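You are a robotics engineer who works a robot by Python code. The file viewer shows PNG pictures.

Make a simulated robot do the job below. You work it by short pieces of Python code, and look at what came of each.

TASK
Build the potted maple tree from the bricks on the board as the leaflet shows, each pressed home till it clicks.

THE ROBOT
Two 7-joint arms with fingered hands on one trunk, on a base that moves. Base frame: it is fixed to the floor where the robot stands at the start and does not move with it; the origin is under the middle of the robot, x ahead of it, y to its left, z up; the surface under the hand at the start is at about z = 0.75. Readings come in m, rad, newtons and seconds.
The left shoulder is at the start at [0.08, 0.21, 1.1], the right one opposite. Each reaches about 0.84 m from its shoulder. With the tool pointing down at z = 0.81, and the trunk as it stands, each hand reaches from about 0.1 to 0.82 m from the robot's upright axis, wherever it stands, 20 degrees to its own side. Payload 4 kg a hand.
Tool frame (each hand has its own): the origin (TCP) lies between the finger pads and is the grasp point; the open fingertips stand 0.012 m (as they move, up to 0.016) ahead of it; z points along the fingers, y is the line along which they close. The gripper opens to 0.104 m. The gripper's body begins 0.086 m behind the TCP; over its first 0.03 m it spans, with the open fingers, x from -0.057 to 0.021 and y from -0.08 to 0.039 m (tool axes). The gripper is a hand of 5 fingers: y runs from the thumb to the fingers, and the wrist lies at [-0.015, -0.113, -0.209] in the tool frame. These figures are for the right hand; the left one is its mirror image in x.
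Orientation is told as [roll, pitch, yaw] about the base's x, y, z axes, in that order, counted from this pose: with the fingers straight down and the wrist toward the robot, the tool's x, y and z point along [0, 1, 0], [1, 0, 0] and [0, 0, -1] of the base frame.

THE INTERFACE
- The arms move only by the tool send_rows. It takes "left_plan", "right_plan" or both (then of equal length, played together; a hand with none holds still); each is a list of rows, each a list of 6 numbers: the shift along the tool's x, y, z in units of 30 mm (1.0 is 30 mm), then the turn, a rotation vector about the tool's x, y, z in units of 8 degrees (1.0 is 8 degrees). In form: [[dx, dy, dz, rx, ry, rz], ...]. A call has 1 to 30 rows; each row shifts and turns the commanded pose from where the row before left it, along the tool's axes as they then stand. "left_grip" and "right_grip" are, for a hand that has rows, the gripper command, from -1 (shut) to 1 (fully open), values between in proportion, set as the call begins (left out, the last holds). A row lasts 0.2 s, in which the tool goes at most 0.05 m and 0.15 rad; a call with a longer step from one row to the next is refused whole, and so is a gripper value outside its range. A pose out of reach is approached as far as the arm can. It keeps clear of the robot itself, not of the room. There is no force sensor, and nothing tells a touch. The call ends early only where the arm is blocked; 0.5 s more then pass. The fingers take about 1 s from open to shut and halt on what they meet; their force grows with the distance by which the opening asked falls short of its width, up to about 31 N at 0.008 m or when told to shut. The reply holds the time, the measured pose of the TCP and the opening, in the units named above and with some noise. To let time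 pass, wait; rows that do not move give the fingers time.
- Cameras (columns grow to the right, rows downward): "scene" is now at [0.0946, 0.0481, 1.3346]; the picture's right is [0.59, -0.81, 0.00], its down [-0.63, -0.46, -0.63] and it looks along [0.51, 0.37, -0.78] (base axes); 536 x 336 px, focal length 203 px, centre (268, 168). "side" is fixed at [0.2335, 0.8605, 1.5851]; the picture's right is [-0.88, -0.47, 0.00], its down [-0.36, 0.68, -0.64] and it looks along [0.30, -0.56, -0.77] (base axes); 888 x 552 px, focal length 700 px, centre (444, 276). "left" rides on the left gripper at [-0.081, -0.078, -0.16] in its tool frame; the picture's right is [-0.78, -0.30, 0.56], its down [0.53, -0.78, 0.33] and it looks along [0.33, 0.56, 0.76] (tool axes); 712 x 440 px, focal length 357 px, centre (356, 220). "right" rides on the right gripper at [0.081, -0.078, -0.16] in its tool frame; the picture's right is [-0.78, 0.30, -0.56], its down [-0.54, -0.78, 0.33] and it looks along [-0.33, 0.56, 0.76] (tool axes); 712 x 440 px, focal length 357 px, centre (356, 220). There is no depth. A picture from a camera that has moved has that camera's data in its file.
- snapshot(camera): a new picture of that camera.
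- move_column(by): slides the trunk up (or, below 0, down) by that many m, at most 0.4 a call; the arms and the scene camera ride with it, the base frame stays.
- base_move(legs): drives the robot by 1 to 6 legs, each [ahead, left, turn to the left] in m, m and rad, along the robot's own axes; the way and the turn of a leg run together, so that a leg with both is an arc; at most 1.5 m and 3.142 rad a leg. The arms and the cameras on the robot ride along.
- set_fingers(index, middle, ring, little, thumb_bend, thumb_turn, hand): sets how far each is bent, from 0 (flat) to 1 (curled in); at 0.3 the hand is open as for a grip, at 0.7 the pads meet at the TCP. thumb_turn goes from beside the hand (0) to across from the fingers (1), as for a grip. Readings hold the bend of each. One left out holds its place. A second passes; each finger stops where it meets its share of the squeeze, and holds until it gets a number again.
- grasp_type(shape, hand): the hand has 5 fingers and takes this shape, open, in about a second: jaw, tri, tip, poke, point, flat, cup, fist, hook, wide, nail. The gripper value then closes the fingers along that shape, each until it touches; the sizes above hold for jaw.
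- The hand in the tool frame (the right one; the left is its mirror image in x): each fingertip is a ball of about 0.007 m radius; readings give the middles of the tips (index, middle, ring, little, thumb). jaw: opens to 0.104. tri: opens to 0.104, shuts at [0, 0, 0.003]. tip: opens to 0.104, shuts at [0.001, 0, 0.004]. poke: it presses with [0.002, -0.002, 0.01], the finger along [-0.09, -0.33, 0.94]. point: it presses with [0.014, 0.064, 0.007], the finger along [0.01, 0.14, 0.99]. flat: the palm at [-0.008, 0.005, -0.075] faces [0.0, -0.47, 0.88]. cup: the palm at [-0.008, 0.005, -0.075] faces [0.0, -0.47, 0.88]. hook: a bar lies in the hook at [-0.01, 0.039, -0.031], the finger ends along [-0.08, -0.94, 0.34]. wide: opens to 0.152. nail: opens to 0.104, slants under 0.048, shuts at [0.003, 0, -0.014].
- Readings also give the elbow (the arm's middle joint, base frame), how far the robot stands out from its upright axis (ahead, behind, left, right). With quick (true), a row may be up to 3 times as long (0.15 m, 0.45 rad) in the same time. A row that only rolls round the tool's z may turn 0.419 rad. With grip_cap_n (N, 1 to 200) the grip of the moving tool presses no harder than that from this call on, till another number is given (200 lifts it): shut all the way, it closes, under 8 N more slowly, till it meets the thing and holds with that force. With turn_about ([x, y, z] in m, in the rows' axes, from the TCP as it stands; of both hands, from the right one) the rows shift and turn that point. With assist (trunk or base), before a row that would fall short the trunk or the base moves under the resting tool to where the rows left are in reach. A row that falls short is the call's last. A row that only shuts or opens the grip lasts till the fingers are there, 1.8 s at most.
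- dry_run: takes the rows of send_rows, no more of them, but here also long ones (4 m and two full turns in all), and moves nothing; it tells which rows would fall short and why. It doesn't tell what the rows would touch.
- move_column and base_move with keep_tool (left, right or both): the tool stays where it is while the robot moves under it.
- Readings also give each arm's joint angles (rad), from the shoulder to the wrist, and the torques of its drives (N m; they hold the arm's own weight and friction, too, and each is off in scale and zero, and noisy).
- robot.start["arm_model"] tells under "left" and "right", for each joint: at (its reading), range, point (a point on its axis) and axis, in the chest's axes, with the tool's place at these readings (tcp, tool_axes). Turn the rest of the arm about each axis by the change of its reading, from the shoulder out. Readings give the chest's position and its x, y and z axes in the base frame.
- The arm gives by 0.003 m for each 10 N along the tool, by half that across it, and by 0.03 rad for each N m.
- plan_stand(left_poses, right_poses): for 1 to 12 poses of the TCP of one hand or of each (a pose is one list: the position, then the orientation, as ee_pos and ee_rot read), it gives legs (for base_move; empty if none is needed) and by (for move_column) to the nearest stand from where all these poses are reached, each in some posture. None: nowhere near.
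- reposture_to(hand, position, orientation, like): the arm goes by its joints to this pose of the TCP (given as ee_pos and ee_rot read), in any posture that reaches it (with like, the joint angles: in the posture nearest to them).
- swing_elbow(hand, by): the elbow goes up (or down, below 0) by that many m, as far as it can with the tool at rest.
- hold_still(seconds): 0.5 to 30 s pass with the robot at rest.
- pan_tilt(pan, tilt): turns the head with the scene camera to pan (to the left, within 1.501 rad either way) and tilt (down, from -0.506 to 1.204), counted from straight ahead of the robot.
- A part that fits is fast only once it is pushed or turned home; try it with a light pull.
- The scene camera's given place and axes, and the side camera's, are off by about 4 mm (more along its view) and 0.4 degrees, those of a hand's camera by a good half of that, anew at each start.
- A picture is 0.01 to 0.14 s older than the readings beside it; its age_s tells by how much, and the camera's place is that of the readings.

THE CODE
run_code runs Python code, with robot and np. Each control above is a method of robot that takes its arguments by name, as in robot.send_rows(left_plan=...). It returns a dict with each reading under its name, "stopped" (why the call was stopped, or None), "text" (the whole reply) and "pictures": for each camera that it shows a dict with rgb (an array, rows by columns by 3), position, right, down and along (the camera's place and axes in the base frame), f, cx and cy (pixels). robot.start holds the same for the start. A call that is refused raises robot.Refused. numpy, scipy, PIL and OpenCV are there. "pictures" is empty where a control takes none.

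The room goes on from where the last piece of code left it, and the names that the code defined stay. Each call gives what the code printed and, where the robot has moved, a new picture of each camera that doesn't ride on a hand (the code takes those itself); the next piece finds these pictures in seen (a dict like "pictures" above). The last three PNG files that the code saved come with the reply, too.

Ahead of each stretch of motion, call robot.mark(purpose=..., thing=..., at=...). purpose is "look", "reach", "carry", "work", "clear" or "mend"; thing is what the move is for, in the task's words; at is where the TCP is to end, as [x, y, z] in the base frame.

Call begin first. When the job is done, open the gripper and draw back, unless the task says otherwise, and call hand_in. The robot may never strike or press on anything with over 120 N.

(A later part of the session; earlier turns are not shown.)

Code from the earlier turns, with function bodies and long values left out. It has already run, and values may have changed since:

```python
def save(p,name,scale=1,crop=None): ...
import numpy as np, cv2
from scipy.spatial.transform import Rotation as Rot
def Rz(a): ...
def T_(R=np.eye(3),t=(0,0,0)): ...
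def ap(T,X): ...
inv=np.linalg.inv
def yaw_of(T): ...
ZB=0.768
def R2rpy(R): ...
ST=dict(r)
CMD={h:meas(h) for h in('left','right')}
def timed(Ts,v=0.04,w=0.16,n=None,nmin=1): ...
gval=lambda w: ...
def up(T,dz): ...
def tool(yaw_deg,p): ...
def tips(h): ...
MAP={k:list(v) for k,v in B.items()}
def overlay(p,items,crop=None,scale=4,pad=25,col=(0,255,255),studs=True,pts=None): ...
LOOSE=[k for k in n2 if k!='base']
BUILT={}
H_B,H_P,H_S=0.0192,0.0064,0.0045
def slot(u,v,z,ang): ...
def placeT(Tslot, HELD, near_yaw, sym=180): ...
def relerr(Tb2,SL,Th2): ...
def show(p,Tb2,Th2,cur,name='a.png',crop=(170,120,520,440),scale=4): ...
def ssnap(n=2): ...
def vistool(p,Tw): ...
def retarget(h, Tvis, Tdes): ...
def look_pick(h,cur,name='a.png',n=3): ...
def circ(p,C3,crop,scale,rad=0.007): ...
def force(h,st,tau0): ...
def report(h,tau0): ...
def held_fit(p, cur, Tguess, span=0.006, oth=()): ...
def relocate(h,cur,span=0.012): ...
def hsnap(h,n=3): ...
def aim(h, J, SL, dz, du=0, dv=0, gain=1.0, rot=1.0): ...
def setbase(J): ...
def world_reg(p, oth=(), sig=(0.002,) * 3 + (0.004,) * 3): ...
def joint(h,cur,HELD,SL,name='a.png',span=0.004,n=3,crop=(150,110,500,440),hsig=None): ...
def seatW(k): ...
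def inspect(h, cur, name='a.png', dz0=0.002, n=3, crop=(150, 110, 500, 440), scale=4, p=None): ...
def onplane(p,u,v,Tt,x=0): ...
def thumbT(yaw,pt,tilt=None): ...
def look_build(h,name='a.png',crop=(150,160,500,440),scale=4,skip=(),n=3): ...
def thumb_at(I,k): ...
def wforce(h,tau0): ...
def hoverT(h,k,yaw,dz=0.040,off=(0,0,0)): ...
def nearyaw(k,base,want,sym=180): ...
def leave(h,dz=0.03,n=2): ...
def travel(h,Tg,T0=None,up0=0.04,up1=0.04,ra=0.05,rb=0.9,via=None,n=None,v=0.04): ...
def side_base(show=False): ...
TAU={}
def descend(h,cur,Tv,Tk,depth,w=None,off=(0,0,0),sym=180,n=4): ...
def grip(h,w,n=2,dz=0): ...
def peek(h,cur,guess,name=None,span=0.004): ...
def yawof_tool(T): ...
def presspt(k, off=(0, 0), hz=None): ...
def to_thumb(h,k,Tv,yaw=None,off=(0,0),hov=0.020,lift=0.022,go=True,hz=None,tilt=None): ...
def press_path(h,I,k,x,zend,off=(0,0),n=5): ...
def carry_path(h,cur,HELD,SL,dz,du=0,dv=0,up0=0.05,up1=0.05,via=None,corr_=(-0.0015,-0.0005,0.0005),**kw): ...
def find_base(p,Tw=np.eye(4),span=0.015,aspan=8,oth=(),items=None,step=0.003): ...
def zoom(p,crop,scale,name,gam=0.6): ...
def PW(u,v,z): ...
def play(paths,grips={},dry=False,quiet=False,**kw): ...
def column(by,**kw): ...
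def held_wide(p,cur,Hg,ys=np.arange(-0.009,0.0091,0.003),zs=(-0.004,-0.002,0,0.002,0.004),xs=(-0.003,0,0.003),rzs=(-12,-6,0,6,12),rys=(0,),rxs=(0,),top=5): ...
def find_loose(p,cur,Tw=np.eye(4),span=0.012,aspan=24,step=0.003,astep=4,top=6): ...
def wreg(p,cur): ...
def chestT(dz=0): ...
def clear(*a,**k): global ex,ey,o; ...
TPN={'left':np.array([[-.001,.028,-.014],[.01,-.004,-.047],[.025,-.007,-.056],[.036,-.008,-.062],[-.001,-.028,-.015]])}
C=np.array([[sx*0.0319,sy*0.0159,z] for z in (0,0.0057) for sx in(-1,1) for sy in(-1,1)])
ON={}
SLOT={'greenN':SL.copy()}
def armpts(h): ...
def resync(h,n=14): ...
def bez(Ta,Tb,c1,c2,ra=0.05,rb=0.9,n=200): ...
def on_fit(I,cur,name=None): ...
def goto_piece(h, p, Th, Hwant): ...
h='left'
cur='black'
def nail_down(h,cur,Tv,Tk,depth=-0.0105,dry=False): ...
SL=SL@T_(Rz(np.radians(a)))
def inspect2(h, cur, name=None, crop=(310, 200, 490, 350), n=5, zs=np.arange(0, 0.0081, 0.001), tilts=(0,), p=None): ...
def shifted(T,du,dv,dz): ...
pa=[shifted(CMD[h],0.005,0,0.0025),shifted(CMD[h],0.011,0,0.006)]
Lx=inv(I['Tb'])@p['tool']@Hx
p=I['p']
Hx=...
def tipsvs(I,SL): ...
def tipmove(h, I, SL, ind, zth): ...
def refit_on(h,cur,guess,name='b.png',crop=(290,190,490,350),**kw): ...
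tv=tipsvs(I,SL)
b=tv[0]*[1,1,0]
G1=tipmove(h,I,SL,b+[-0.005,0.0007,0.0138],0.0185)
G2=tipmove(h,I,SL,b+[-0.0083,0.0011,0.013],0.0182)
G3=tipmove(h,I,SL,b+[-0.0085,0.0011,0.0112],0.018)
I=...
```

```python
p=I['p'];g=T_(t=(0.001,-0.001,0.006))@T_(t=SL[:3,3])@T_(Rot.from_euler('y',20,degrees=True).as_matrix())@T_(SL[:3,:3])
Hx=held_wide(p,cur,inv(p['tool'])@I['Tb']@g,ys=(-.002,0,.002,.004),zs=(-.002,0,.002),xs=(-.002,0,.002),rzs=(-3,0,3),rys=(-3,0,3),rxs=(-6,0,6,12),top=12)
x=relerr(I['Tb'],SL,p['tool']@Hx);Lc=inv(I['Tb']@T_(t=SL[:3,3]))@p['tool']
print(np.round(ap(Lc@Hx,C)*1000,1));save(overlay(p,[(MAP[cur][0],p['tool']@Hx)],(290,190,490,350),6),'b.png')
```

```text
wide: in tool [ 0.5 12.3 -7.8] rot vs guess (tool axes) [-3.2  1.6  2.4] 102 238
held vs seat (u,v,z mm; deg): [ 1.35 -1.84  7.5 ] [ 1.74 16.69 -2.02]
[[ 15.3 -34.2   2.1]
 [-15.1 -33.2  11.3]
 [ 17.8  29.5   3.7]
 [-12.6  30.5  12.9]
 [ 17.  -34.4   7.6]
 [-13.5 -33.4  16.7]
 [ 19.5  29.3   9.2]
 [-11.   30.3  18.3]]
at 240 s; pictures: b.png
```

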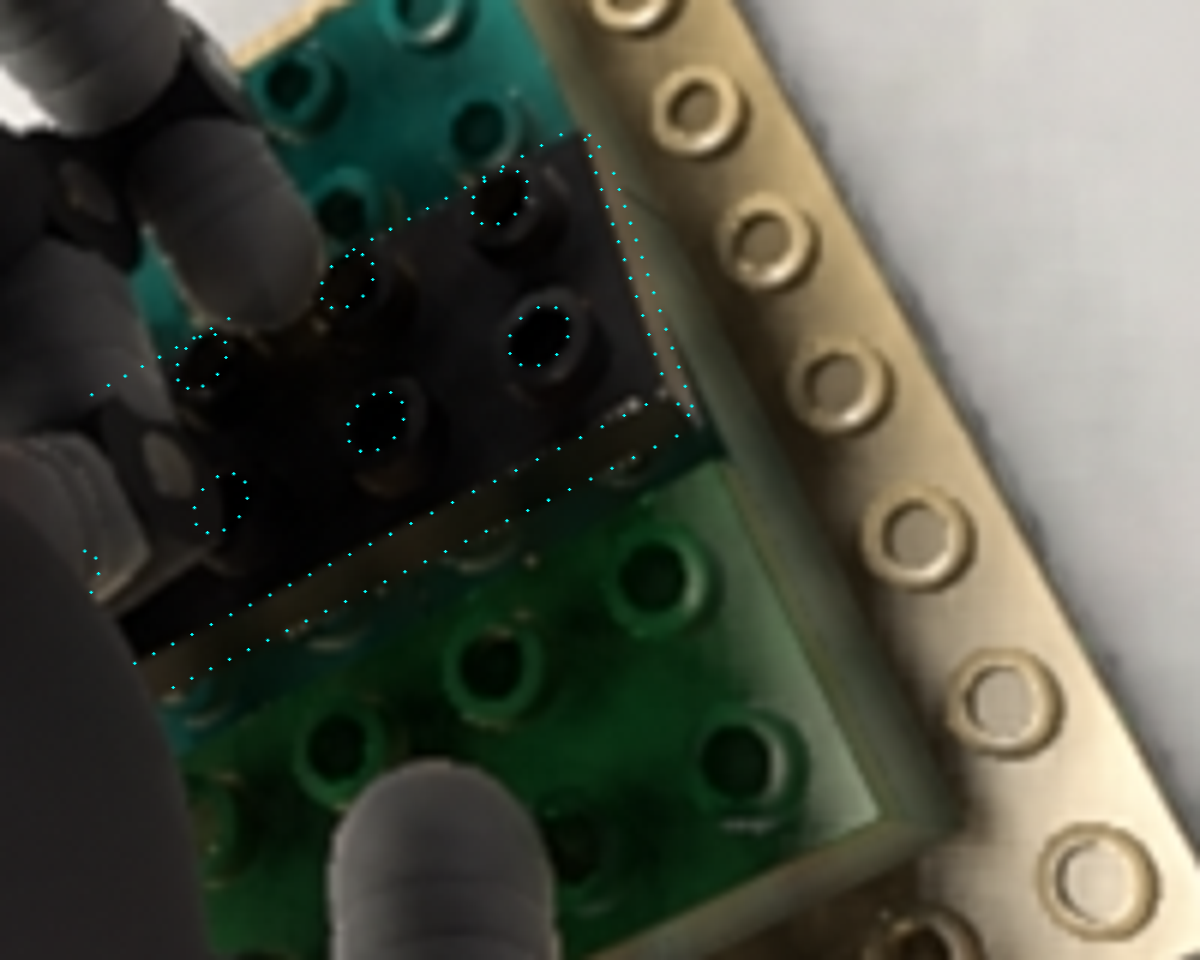

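```python
tv=tipsvs(I,SL);b=tv[0]*[1,1,0]
pa=[tipmove(h,I,SL,b+[-0.0008,0.0016,0.0116],0.0185),tipmove(h,I,SL,b+[0.002,0.0016,0.0112],0.0185),tipmove(h,I,SL,b+[0.006,0.0016,0.0108],0.0185),tipmove(h,I,SL,b+[0.011,0.0016,0.0108],0.0185)]
r=play({h:pa});report(h,TAU[h])
I=refit_on(h,cur,T_(t=(0.002,0.0,0.0044))@SL,ys=(-.002,0,.002,.004,.006,.008,.010),xs=(-.002,0,.002),zs=(-.001,0,.001),rzs=(-5,0,5),rxs=(0,10));zoom(I['p'],(290,190,490,350),6,'a.png',0.45)
```

```text
left 4 rows t 240.9 pos [0.4338 0.2458 0.7865] meas-cmd mm [-0.4  1.  -1.2] mrad [1. 1. 2.] w 0.0439 elbow [0.3169, 0.6084, 1.0812]
 w 0.0439 tips [[-1.5, 29.4, -13.7], [8.7, -3.3, -48.2], [-1.6, -30.7, -14.7]] F tool [-0.   2.   2.1]
  world [ 0.5 -1.5 -0.9  1.3 -1.3  1.1] 716 build [-0.  -0.1  0.3 -0.1  1.  -0.6] 539 967
  wide: in tool [ 0.6  2.5 -6.4] rot vs guess (tool axes) [14.3  0.  -0.8] 122 246
held vs seat (u,v,z mm; deg): [ 0.19 -0.05  4.71] [-0.06 14.28 -0.22]
  tips [[27.8, -1.5, 9.1], [-31.9, -1.8, 16.8]]
at 241 s; pictures: scene, side, b.png, a.png
```

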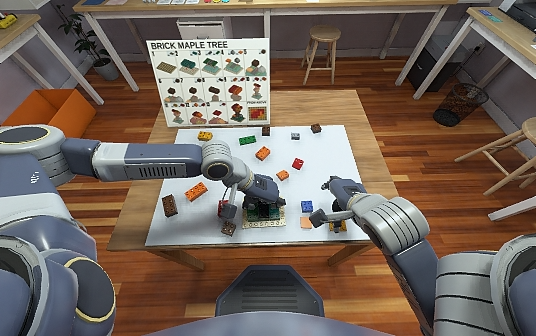

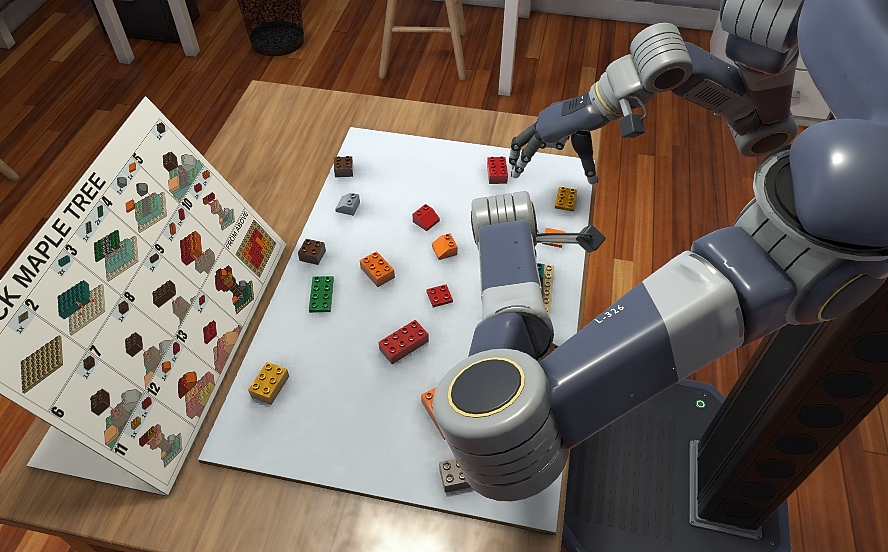

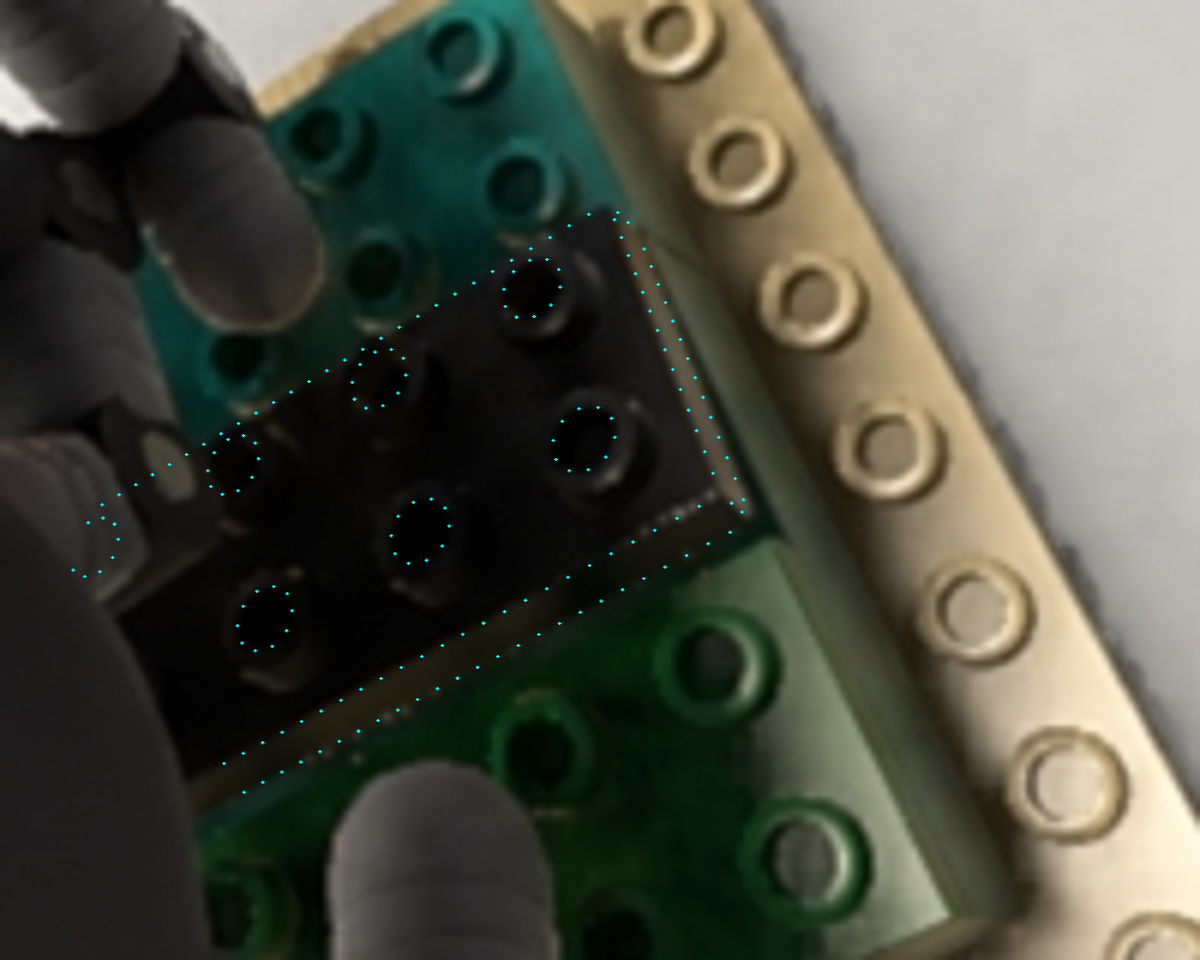

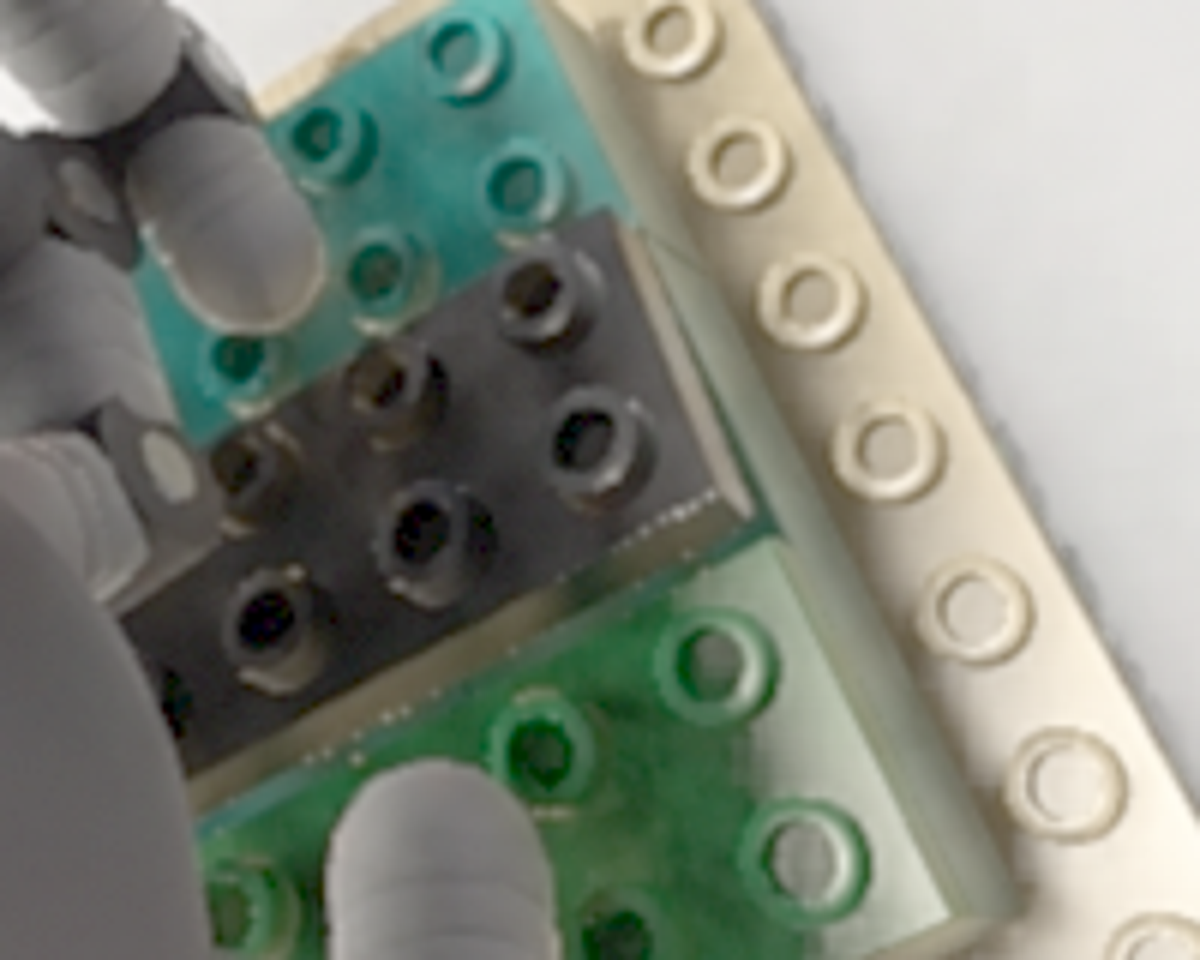

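```python
setbase(I);ONT=inv(I['Tb'])@I['Th'];BUILT[cur]=SL.copy();del ON[cur]
yg=nearyaw('greenF',90,20);Gl=hoverT('left','greenF',yg,0.025)
T1=up(CMD['left'],0.033)
pl=leave('left',0.033,3)+travel('left',Gl,T0=T1,up0=0.03,up1=0.04)
print(yg,len(pl),clear('left',pl[1:],tp=TPN['left']));d1=play({'left':pl+[up(Gl,-0.036)]},dry=True)
yb=yaw_of(MAP['base'][1])+90
Gr=thumbT(yb,presspt(cur,(-0.002,0.001))+[0,0,0.027])
pr=timed(bez(CMD['right'],Gr,CMD['right'][:3,3]+[0,0,0.01],Gr[:3,3]+[0,0,0.025],0,0.8));print(len(pr),clear('right',pr))
if 'every row' in d1['text']:
    robot.mark(purpose='clear',thing='left hand off the pot, toward the far green plate',at=[float(a) for a in Gl[:3,3]])
    r=play({'left':pl})
    d2=play({'right':pr+[up(Gr,-0.03)]},dry=True)
    print(np.round(ap(inv(MAP['base'][1]),armpts('left')),3))
```

```text
29.65605918826833 21 [(18.1, 'black', 0.0), (20.9, 'tealA2', 0.0), (21.9, 'greenN', 0.0), (23.7, 'tealB2', 0.0)]
22 rows every row is in reach
left fingertips at the last pose, as now bent (base frame): [[0.721, 0.394, 0.766], [0.688, 0.387, 0.799], [0.677, 0.399, 0.808], [0.671, 0.408, 0.814], [0.67, 0.365, 0.767]]
8 [(14.7, 'black', 7.0), (19.0, 'greenN', 7.0), (21.1, 'tealB2', 7.0), (21.1, 'tealC', 7.0)]
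left 21 rows t 245.5 pos [0.6979 0.381  0.7881] meas-cmd mm [2.3 0.4 0.4] mrad [-1. -2. -3.] w 0.0438 elbow [0.3733, 0.5412, 1.0537]
9 rows every row is in reach
right fingertips at the last pose, as now bent (base frame): [[0.54, 0.291, 0.824], [0.546, 0.274, 0.823], [0.475, 0.233, 0.861], [0.475, 0.222, 0.867], [0.434, 0.246, 0.791]]
[[-0.204 -0.237  0.447]
 [-0.204 -0.237  0.377]
 [-0.226 -0.154  0.35 ]
 [-0.298  0.035  0.291]
 [-0.207  0.07   0.277]
 [-0.038  0.176  0.236]
 [-0.046  0.217  0.181]]
at 245 s; pictures: scene, side
```

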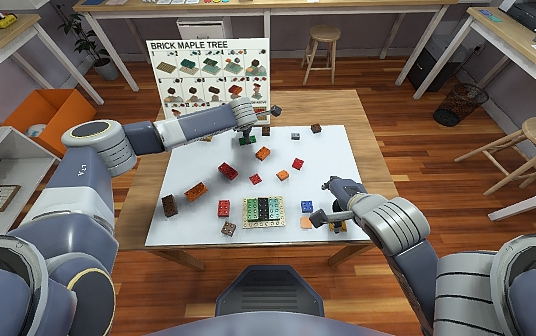

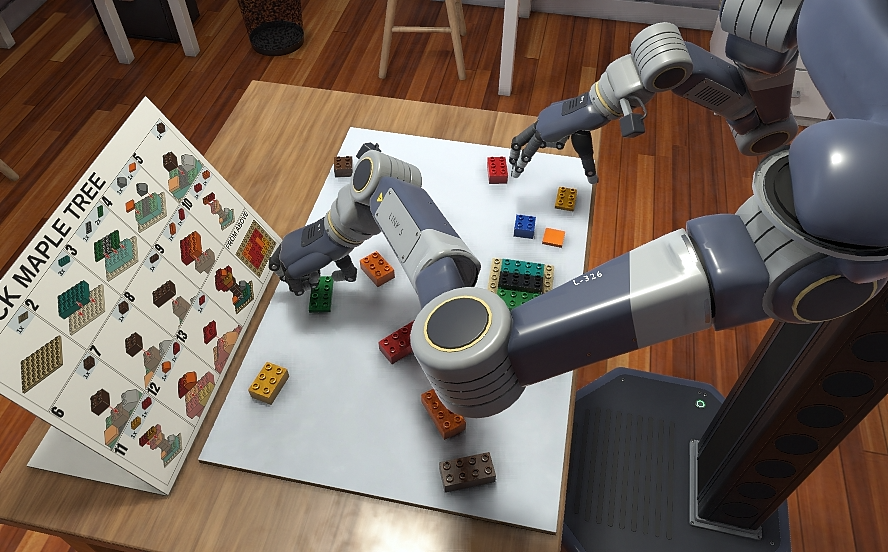

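```python
h='right';cur='black'
robot.mark(purpose='work',thing='press the black plate home',at=[float(a) for a in up(Gr,-0.028)[:3,3]])
r=play({h:pr});TAU[h]=ST[h+'_joint torques']
I=look_build(h,None,skip=(cur,),n=4);p=I['p'];x=thumb_at(I,cur)
Hx=held_wide(p,cur,inv(p['tool'])@I['Tb']@ONT,ys=(0,),zs=(-.002,0,.002),xs=(0,),rzs=(0,),rys=(-14,-7,0,7,14),rxs=(0,),top=8)
xx=relerr(I['Tb'],SL,p['tool']@Hx)
save(overlay(p,[(MAP[cur][0],p['tool']@Hx)],(200,290,400,440),6),'b.png');zoom(p,(200,290,400,440),6,'a.png',0.5)
```

```text
right 8 rows t 247.7 pos [0.4876 0.265  0.8397] meas-cmd mm [-0.9  1.  -0.4] mrad [-3. -0. -0.] w 0.0997 elbow [0.2474, -0.0385, 0.837]
  world [-1.8 -1.1  0.1  0.1  0.3 -0.6] 1118 build [ 0.  -0.2  0.2 -0.1  0.3  0.7] 260 473
  thumb vs seat [-2.7 -1.8 33.5]
  wide: in tool [ -2.7 -67.3  29.5] rot vs guess (tool axes) [ 0.1 -0.4 -0.1] 74 114
held vs seat (u,v,z mm; deg): [ 0.07 -0.22  5.06] [-0.14 13.82 -0.22]
at 248 s; pictures: scene, side, b.png, a.png
```

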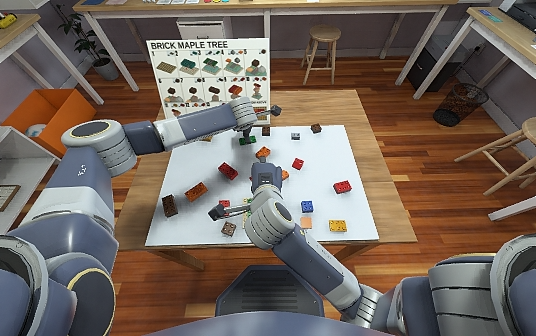

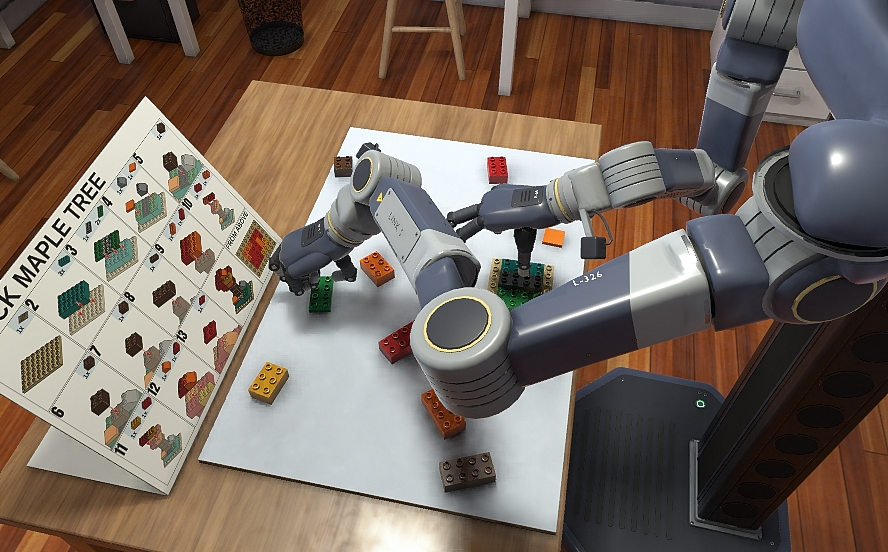

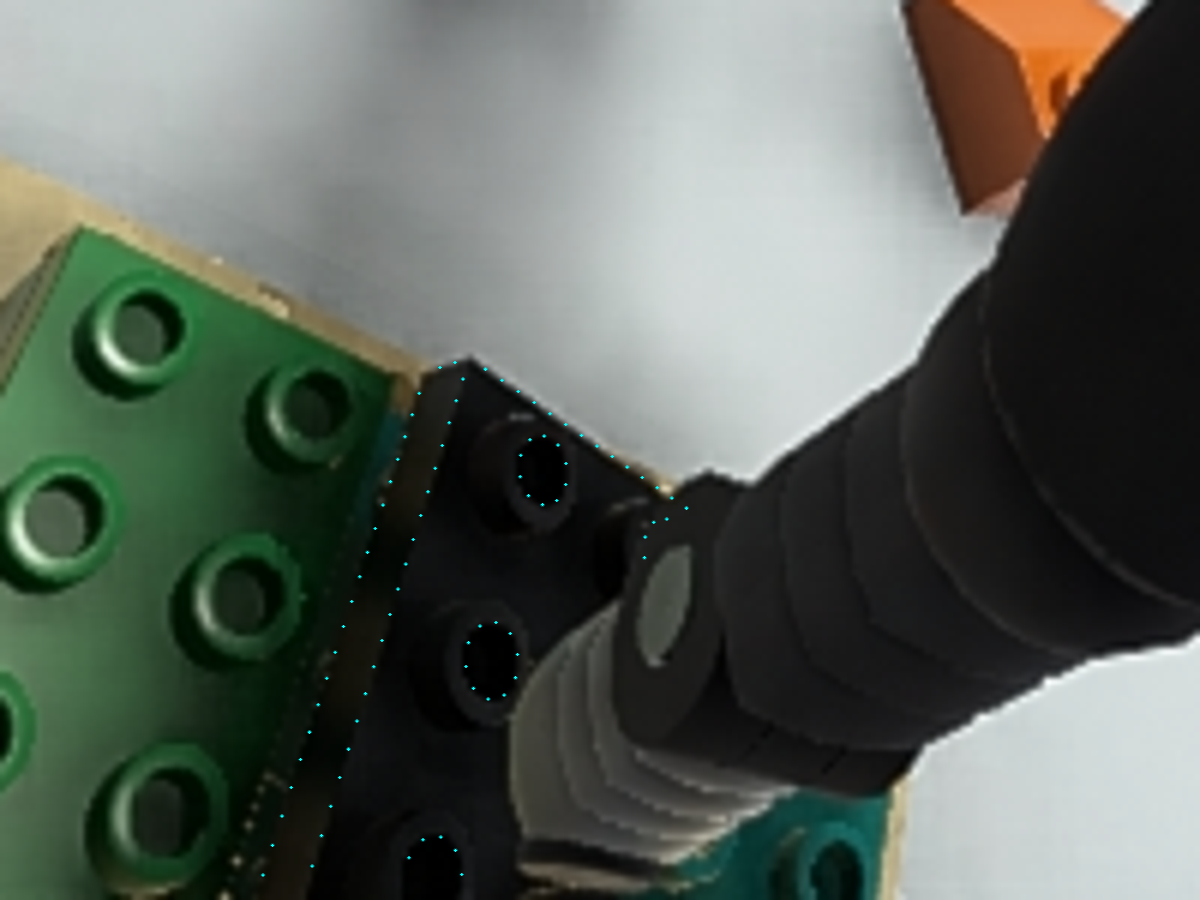

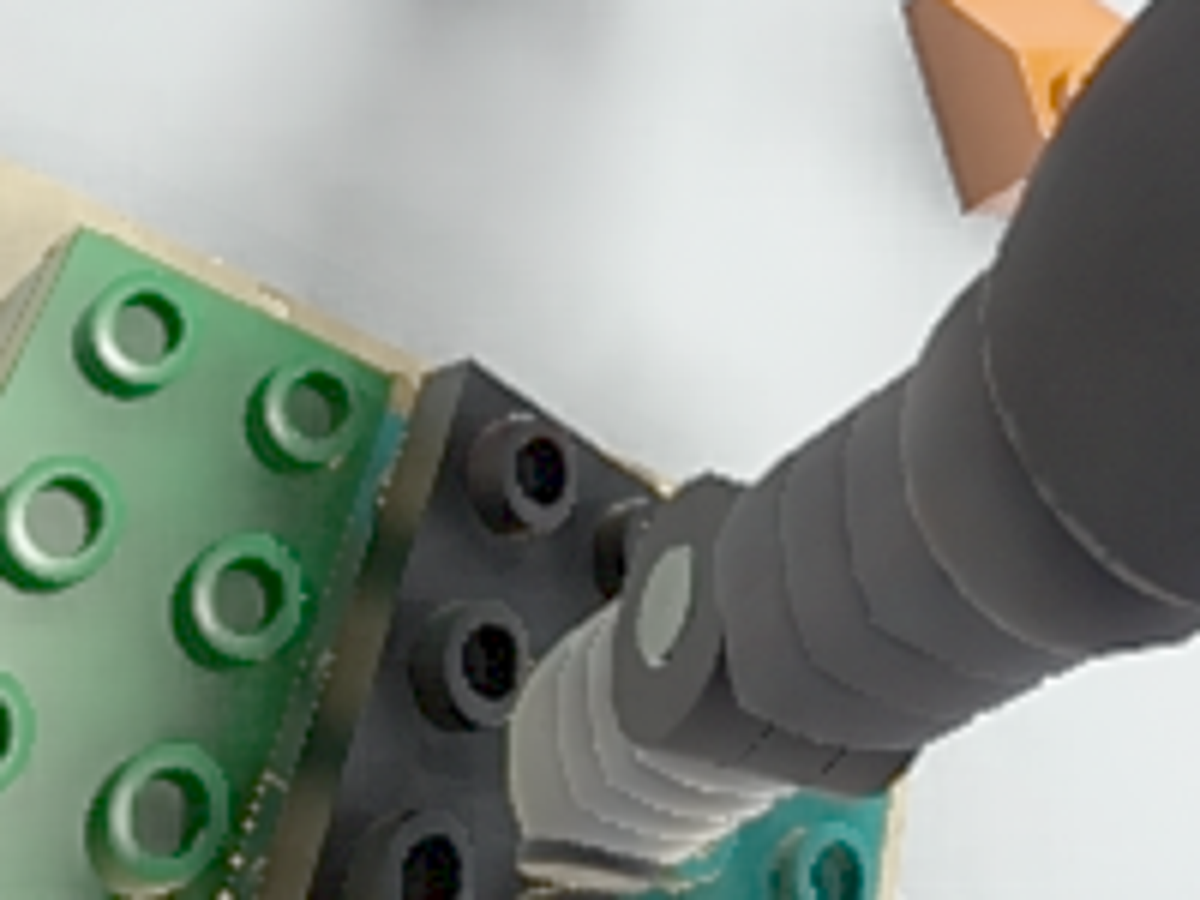

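```python
pa=press_path(h,I,cur,x,0.001,off=(0.0003,0.001),n=6)
r=play({h:pa});report(h,TAU[h]);print(wforce(h,TAU[h]))
I=inspect(h,cur,None,dz0=0.001);x=thumb_at(I,cur);zoom(I['p'],(200,280,400,440),6,'a.png',0.5)
```

```text
right 6 rows t 249.3 pos [0.4922 0.2639 0.8186] meas-cmd mm [ 0.1  1.9 11. ] mrad [ 2. 31. -3.] w 0.0979 elbow [0.2468, -0.0466, 0.8365]
 w 0.0979 tips [[8.9, 59.4, 3.8], [-8.7, 59.1, 3.5], [-0.3, -59.7, 1.7]] F tool [ -1.1  -0.2 -23.8]
[ 1.3277 -6.5165 22.9092]
  world [-0.5 -0.4  0.5  0.1  1.2 -0.1] 984 build [-0.  -0.4  0.3 -0.3  1.5 -0.7] 275 470 | brick 31 75 sd [ 0.57 17.71 17.04]
held vs seat (u,v,z mm; deg): [-0.07  0.06  0.24] [ 0.13 -0.77  0.03]
  tcp vs seat [-1.4 62.1 28.7] vis-cmd [1.2 2.9 9.7]
  thumb vs seat [-1.5  5.  11. ]
at 252 s; pictures: scene, side, a.png
```

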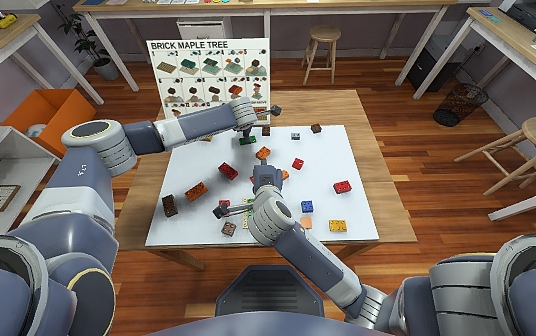

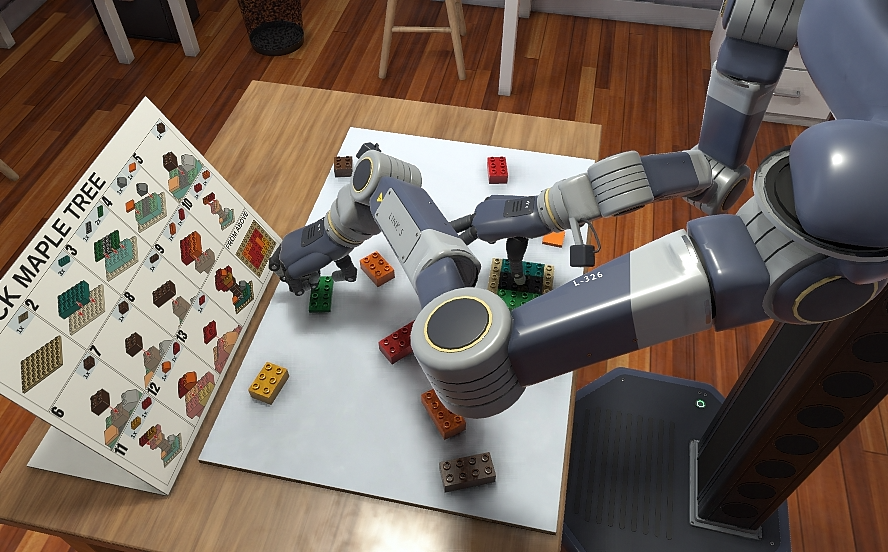

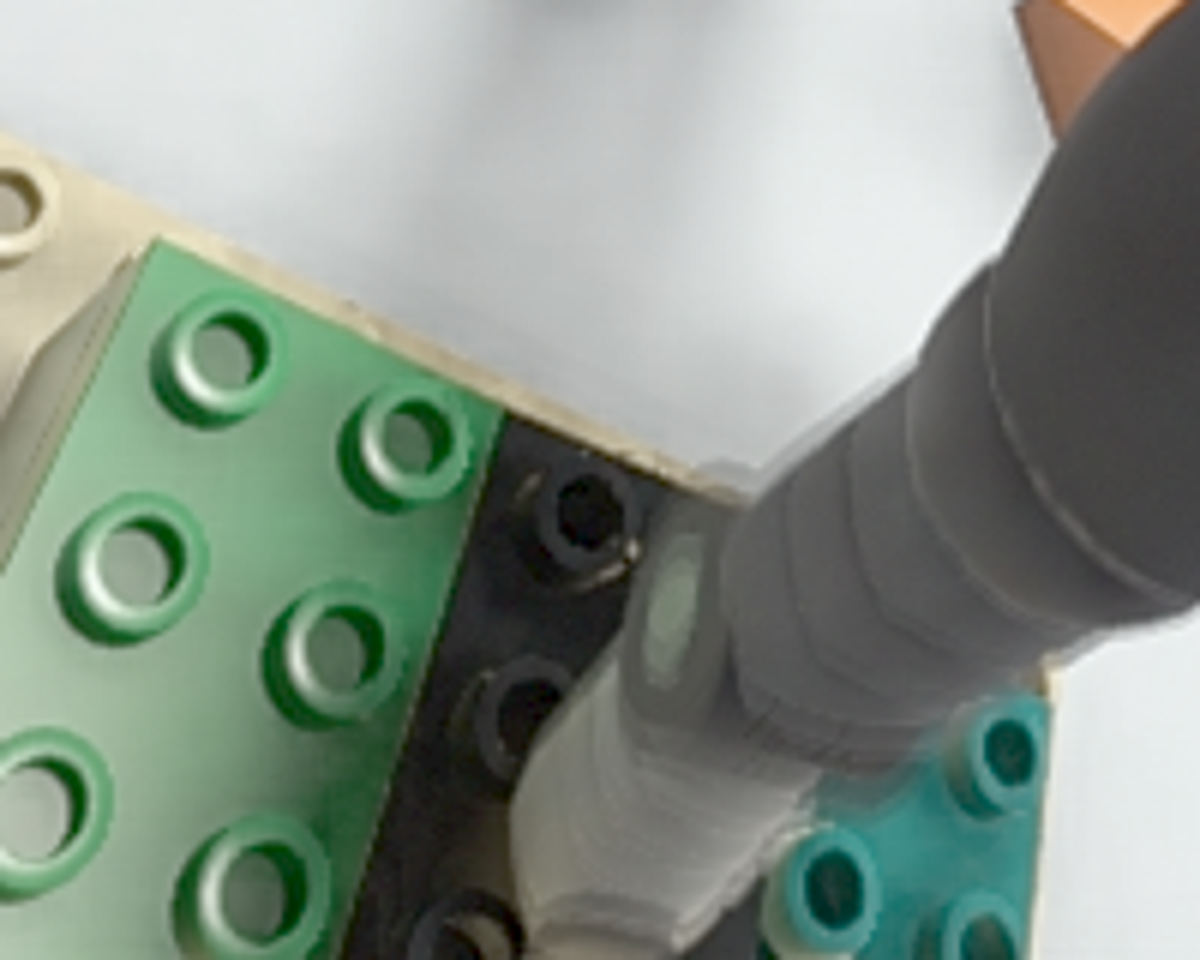

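```python
setbase(I)
T1=up(CMD[h],0.042);PARK=tool(25,PW(0.2,0.02,0.085))
pr=[up(CMD[h],z) for z in (0.010,0.021,0.032,0.042)]+timed(bez(T1,PARK,T1[:3,3]+[0,0,0.02],PW(0.11,0.03,0.09),0.1,0.9))
print(len(pr),clear(h,pr[2:]));d=play({h:pr},dry=True)
if 'every row' in d['text']:
    robot.mark(purpose='clear',thing='right hand off the pot',at=[float(a) for a in PARK[:3,3]])
    r=play({h:pr})
    h='left';cur='greenF'
    p,Tv,Tk,_=look_pick(h,cur,'a.png');pa,HELD=nail_down(h,cur,Tv,Tk);d=play({h:pa},dry=True)
```

```text
12 [(14.6, 'black', 0.0), (20.9, 'greenN', 0.0), (20.9, 'tealB2', 0.0), (21.2, 'tealC', 0.0)]
12 rows every row is in reach
right fingertips at the last pose, as now bent (base frame): [[0.566, 0.094, 0.845], [0.574, 0.077, 0.844], [0.521, 0.035, 0.903], [0.525, 0.025, 0.91], [0.461, 0.034, 0.848]]
right 12 rows t 257.2 pos [0.5169 0.0636 0.8471] meas-cmd mm [ 0.1  3.1 -0.6] mrad [ 2. -4. -0.] w 0.1013 elbow [0.2234, -0.0772, 0.8441]
world [-0.08 -1.48  0.07 -1.01  0.66 -1.63] 214 326 0.31
brick [ 0.06 -0.09  0.    0.12  0.09  0.42] 158 261 0.23 sd [0.13 0.12 0.19 1.98 1.98 4.7 ]
vis-cmd [1.6 1.3 0.3] [-2.  -1.7 -0.3] brick in tool [-0.1 -2.6 25.3]
[(28.9, 'or23', 4.0), (48.6, 'leaflet', 4.0), (54.8, 'brownF', 0.75), (82.9, 'yelF', 4.0)]
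5 rows every row is in reach
left fingertips at the last pose, as now bent (base frame): [[0.72, 0.395, 0.766], [0.686, 0.387, 0.799], [0.675, 0.399, 0.808], [0.669, 0.408, 0.814], [0.668, 0.366, 0.767]]
at 257 s; pictures: scene, side, a.png
```

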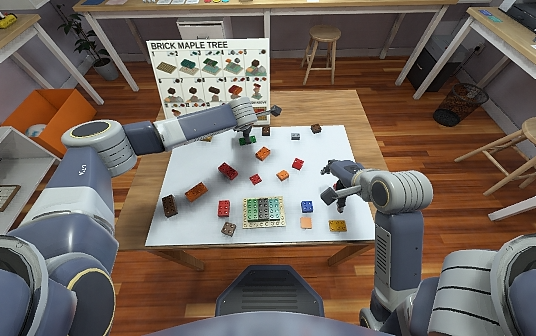

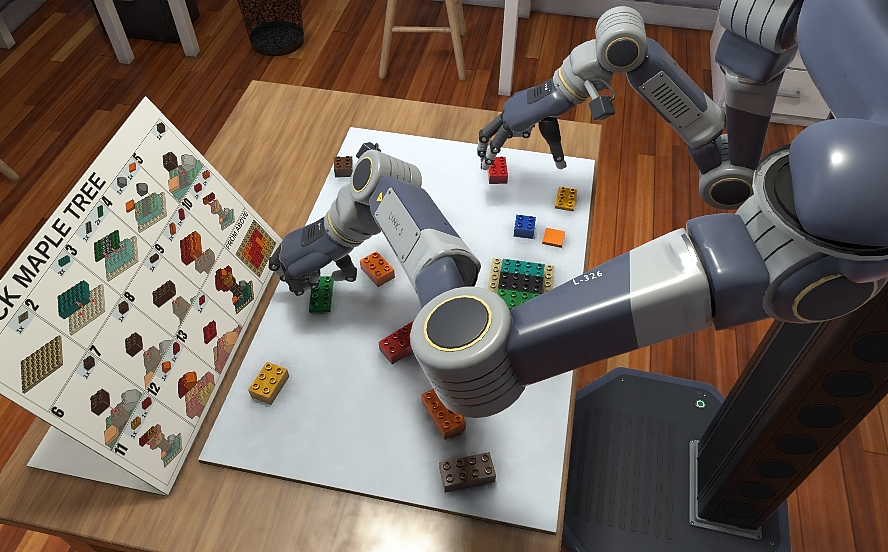

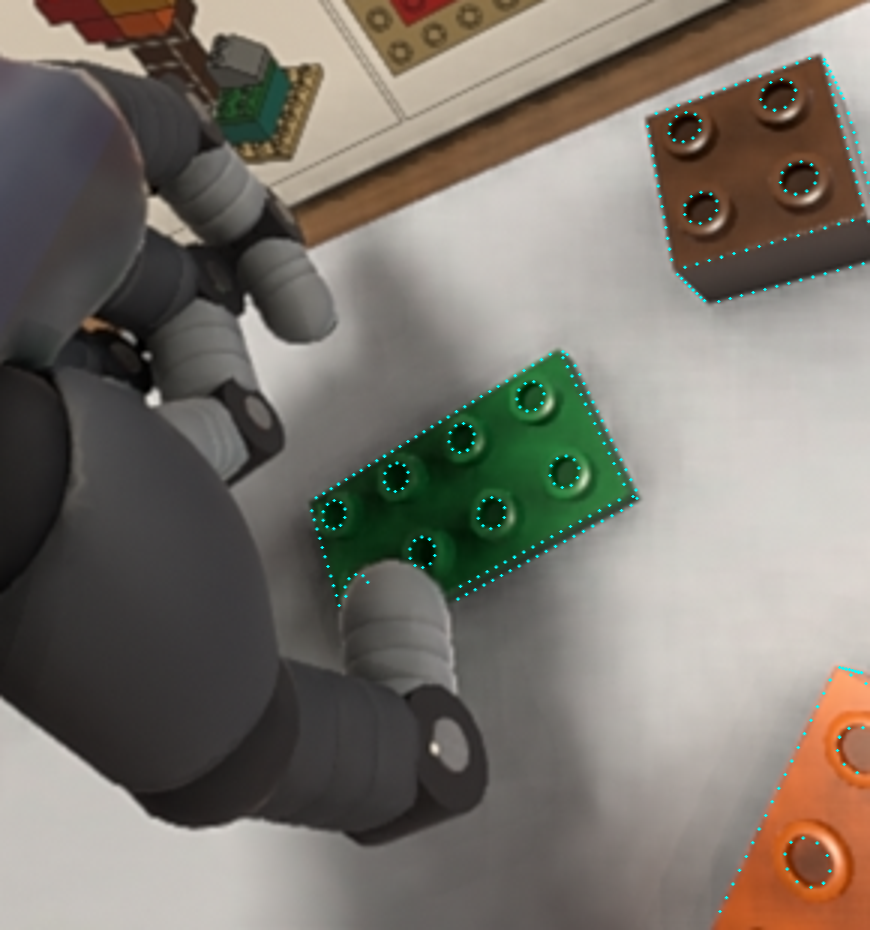

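```python
robot.mark(purpose='reach',thing='second green 2x4 plate',at=[float(a) for a in pa[-1][:3,3]])
TAU[h]=ST[h+'_joint torques']
r=play({h:pa});report(h,TAU[h])
p,Tv,Hn=peek(h,cur,HELD,None)
def nail_grip(h,cur,Tv,Hn):
    dz=np.clip(-0.0113-(Tv[2,3]-ZB),-0.004,0.0005)
    r=play({h:[up(CMD[h],dz)]*2},{h:gval(0.0255)});report(h,TAU[h])
    return peek(h,cur,Hn,None)
def nail_lift(h,cur,Hn,name='b.png'):
    r=play({h:leave(h,0.016,2)});report(h,TAU[h])
    p=hsnap(h,4);Hg=Hn.copy();Hg[2,3]=-0.0065
    H3=held_wide(p,cur,Hg,ys=(-.002,0,.002),zs=(-.002,0,.002,.006),xs=(-.002,0,.002),rzs=(-4,0,4),rys=(-6,0,6),rxs=(-6,0,6),top=8)
    save(overlay(p,[(MAP[cur][0],p['tool']@H3)],(280,200,450,360) if h=='left' else (262,200,432,360),6),name);return H3
if abs(Hn[0,3])<0.005 and abs(Hn[1,3])<0.004:
    p,Tv,Hn=nail_grip(h,cur,Tv,Hn)
    SL=slot(6,3,H_P+H_B,90);Tt,a=placeT(MAP['base'][1]@SL,Hn,-75);SL=SL@T_(Rz(np.radians(a)))
    robot.mark(purpose='carry',thing='second green 2x4 plate',at=[float(a) for a in Tt[:3,3]])
    H3=nail_lift(h,cur,Hn)
```

```text
left 5 rows t 258.7 pos [0.695  0.3834 0.7521] meas-cmd mm [1.2 2.2 0.2] mrad [ 3. -2. -0.] w 0.0437 elbow [0.3755, 0.5344, 1.0376]
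 w 0.0437 tips [[-1.5, 29.4, -13.7], [8.7, -3.3, -48.2], [-1.6, -30.7, -14.7]] F tool [-0.2  0.4 -2.3]
 in tool [ -1.9  -0.8 -10.4] over board -0.1 tilt [-0.4  0.4] 153 246 tcp over board -10.5
left 2 rows t 259.6 pos [0.6948 0.3828 0.7527] meas-cmd mm [1.  1.6 1.6] mrad [ 3. -2.  2.] w 0.0308 elbow [0.3755, 0.5344, 1.0376]
 w 0.0308 tips [[-2.4, 20.4, -14.0], [8.7, -3.3, -48.2], [-2.7, -25.3, -14.6]] F tool [ 1.9  1.1 -2.5]
 in tool [-2.5 -0.9 -9.6] over board -1.1 tilt [-0.3  0.9] 135 231 tcp over board -10.7
left 2 rows t 260.5 pos [0.6949 0.3798 0.7662] meas-cmd mm [ 1.1 -1.4 -0.9] mrad [ 6.  1. -1.] w 0.0251 elbow [0.3711, 0.5379, 1.0418]
 w 0.0251 tips [[-1.5, 18.3, -13.9], [8.8, -2.3, -55.4], [-1.0, -22.6, -14.6]] F tool [ 0.2 -0.  -0.4]
  wide: in tool [-1.8 -0.7 -7. ] rot vs guess (tool axes) [-0.1 -0.2 -2. ] 127 221
at 260 s; pictures: scene, side, b.png
```

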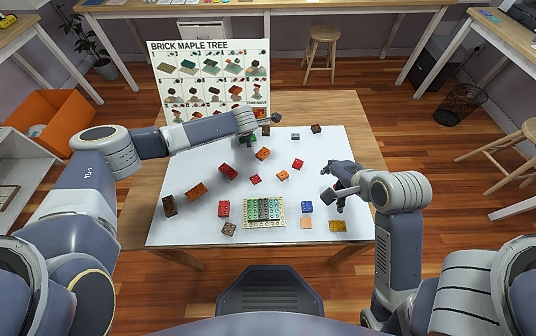

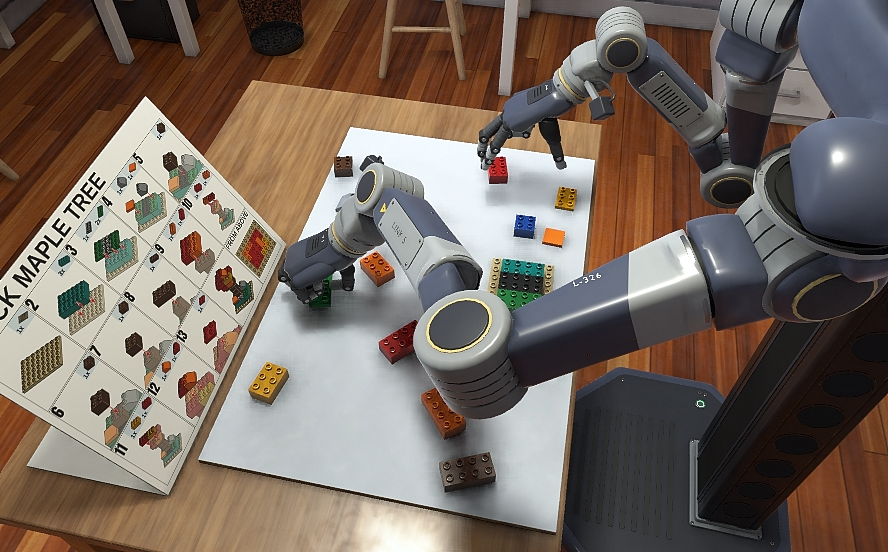

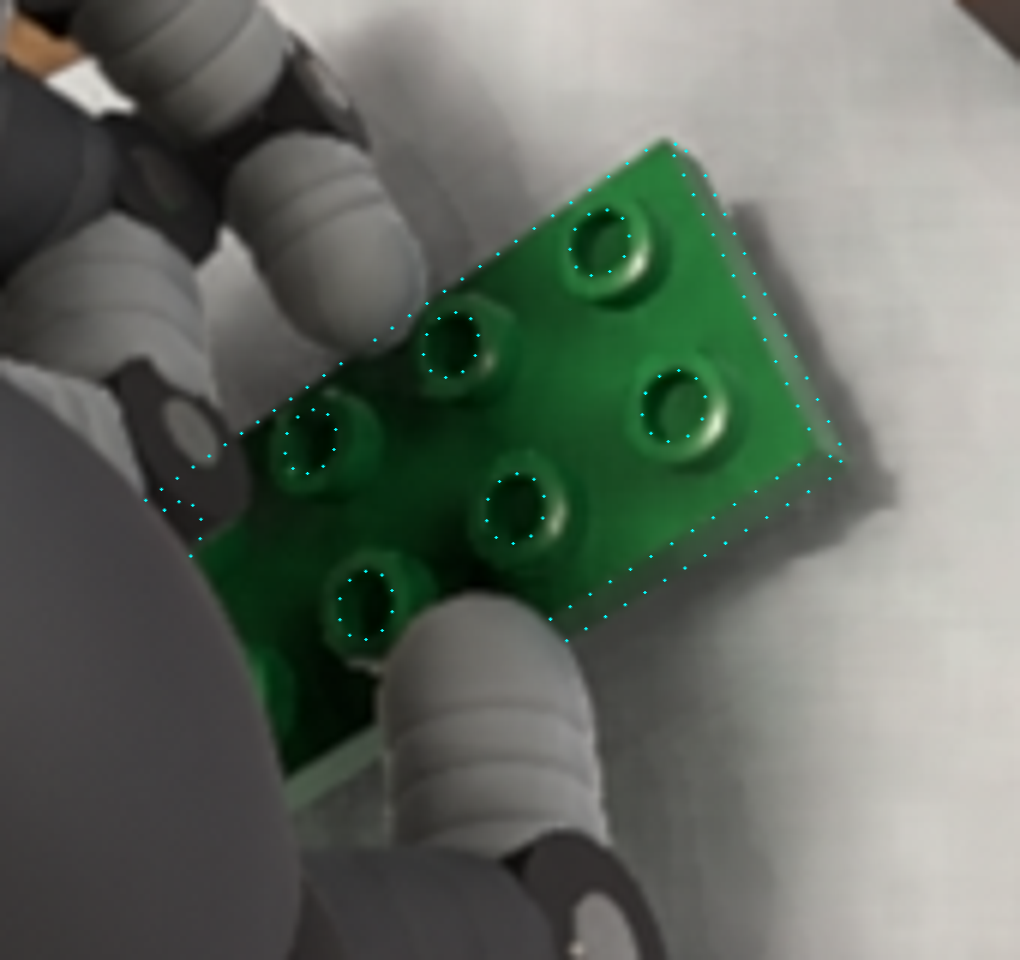

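```python
LOOSE.remove(cur);HELD=H3.copy()
def leaned(SL,deg,edge=0.0159):
    pv=SL[:3,3]+[edge,0,0];return T_(t=pv)@T_(Rot.from_euler('y',deg,degrees=True).as_matrix())@T_(t=-pv)@SL
SLt=leaned(SL,7)
G=MAP['base'][1]@T_(t=(0.001,0,0.014))@SLt@inv(HELD);G[:3,3]-=np.array([0.001,0,-0.001])
pa=travel(h,G,up0=0.06,up1=0.04,ra=0.08,rb=0.9,v=0.04)
c=clear(h,pa,held=(MAP[cur][0],HELD),tp=tips(h));print(len(pa),c,np.degrees(R2rpy(G[:3,:3])))
d=play({h:pa},dry=True)
if c[0][0]>4 and 'every row' in d['text']:
    r=play({h:pa});report(h,TAU[h]);TAU[h]=ST[h+'_joint torques']
    J=joint(h,cur,HELD,SLt,'a.png',crop=(282,170,562,440),span=0.002)
```

```text
18 [(8.4, 'black', 17.0), (10.6, 'tealA2', 17.0), (14.6, 'tealB2', 17.0), (14.6, 'tealC', 17.0)] [ -0.0469   7.8992 -73.2712]
18 rows every row is in reach
left fingertips at the last pose, as now bent (base frame): [[0.45, 0.193, 0.809], [0.456, 0.211, 0.853], [0.471, 0.218, 0.861], [0.481, 0.221, 0.866], [0.438, 0.232, 0.816]]
left 18 rows t 264.5 pos [0.4452 0.2114 0.7979] meas-cmd mm [-0.8 -2.  -0.3] mrad [-1.  1. -2.] w 0.0256 elbow [0.3579, 0.5728, 1.1019]
 w 0.0256 tips [[-2.0, 19.1, -12.8], [8.5, -4.1, -49.2], [-2.2, -22.3, -14.2]] F tool [ 3.2 -4.1 -2.2]
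  world [ 0.33 -1.34 -1.44 -0.37 -0.3  -1.05] 537 754 0.28 sd [0.16 0.17 0.21 1.15 1.61 0.91]
  build [ 0.48 -0.14  0.19 -0.22  0.2   2.13] 460 869 0.33 sd [0.09 0.08 0.26 2.45 2.54 1.46]
  held [  0.32   0.48  -0.63 -44.41  -0.54 -14.81] 127 214 0.27 sd [ 0.35  0.53  0.92 15.48 15.79  8.58]
  in tool [-2.2 -2.4 -8.4] [-2.54 -0.03 -0.85]
held vs seat (u,v,z mm; deg): [-0.28 -1.62 15.18] [-0.16  2.61 -1.  ]
at 265 s; pictures: scene, side, a.png
```

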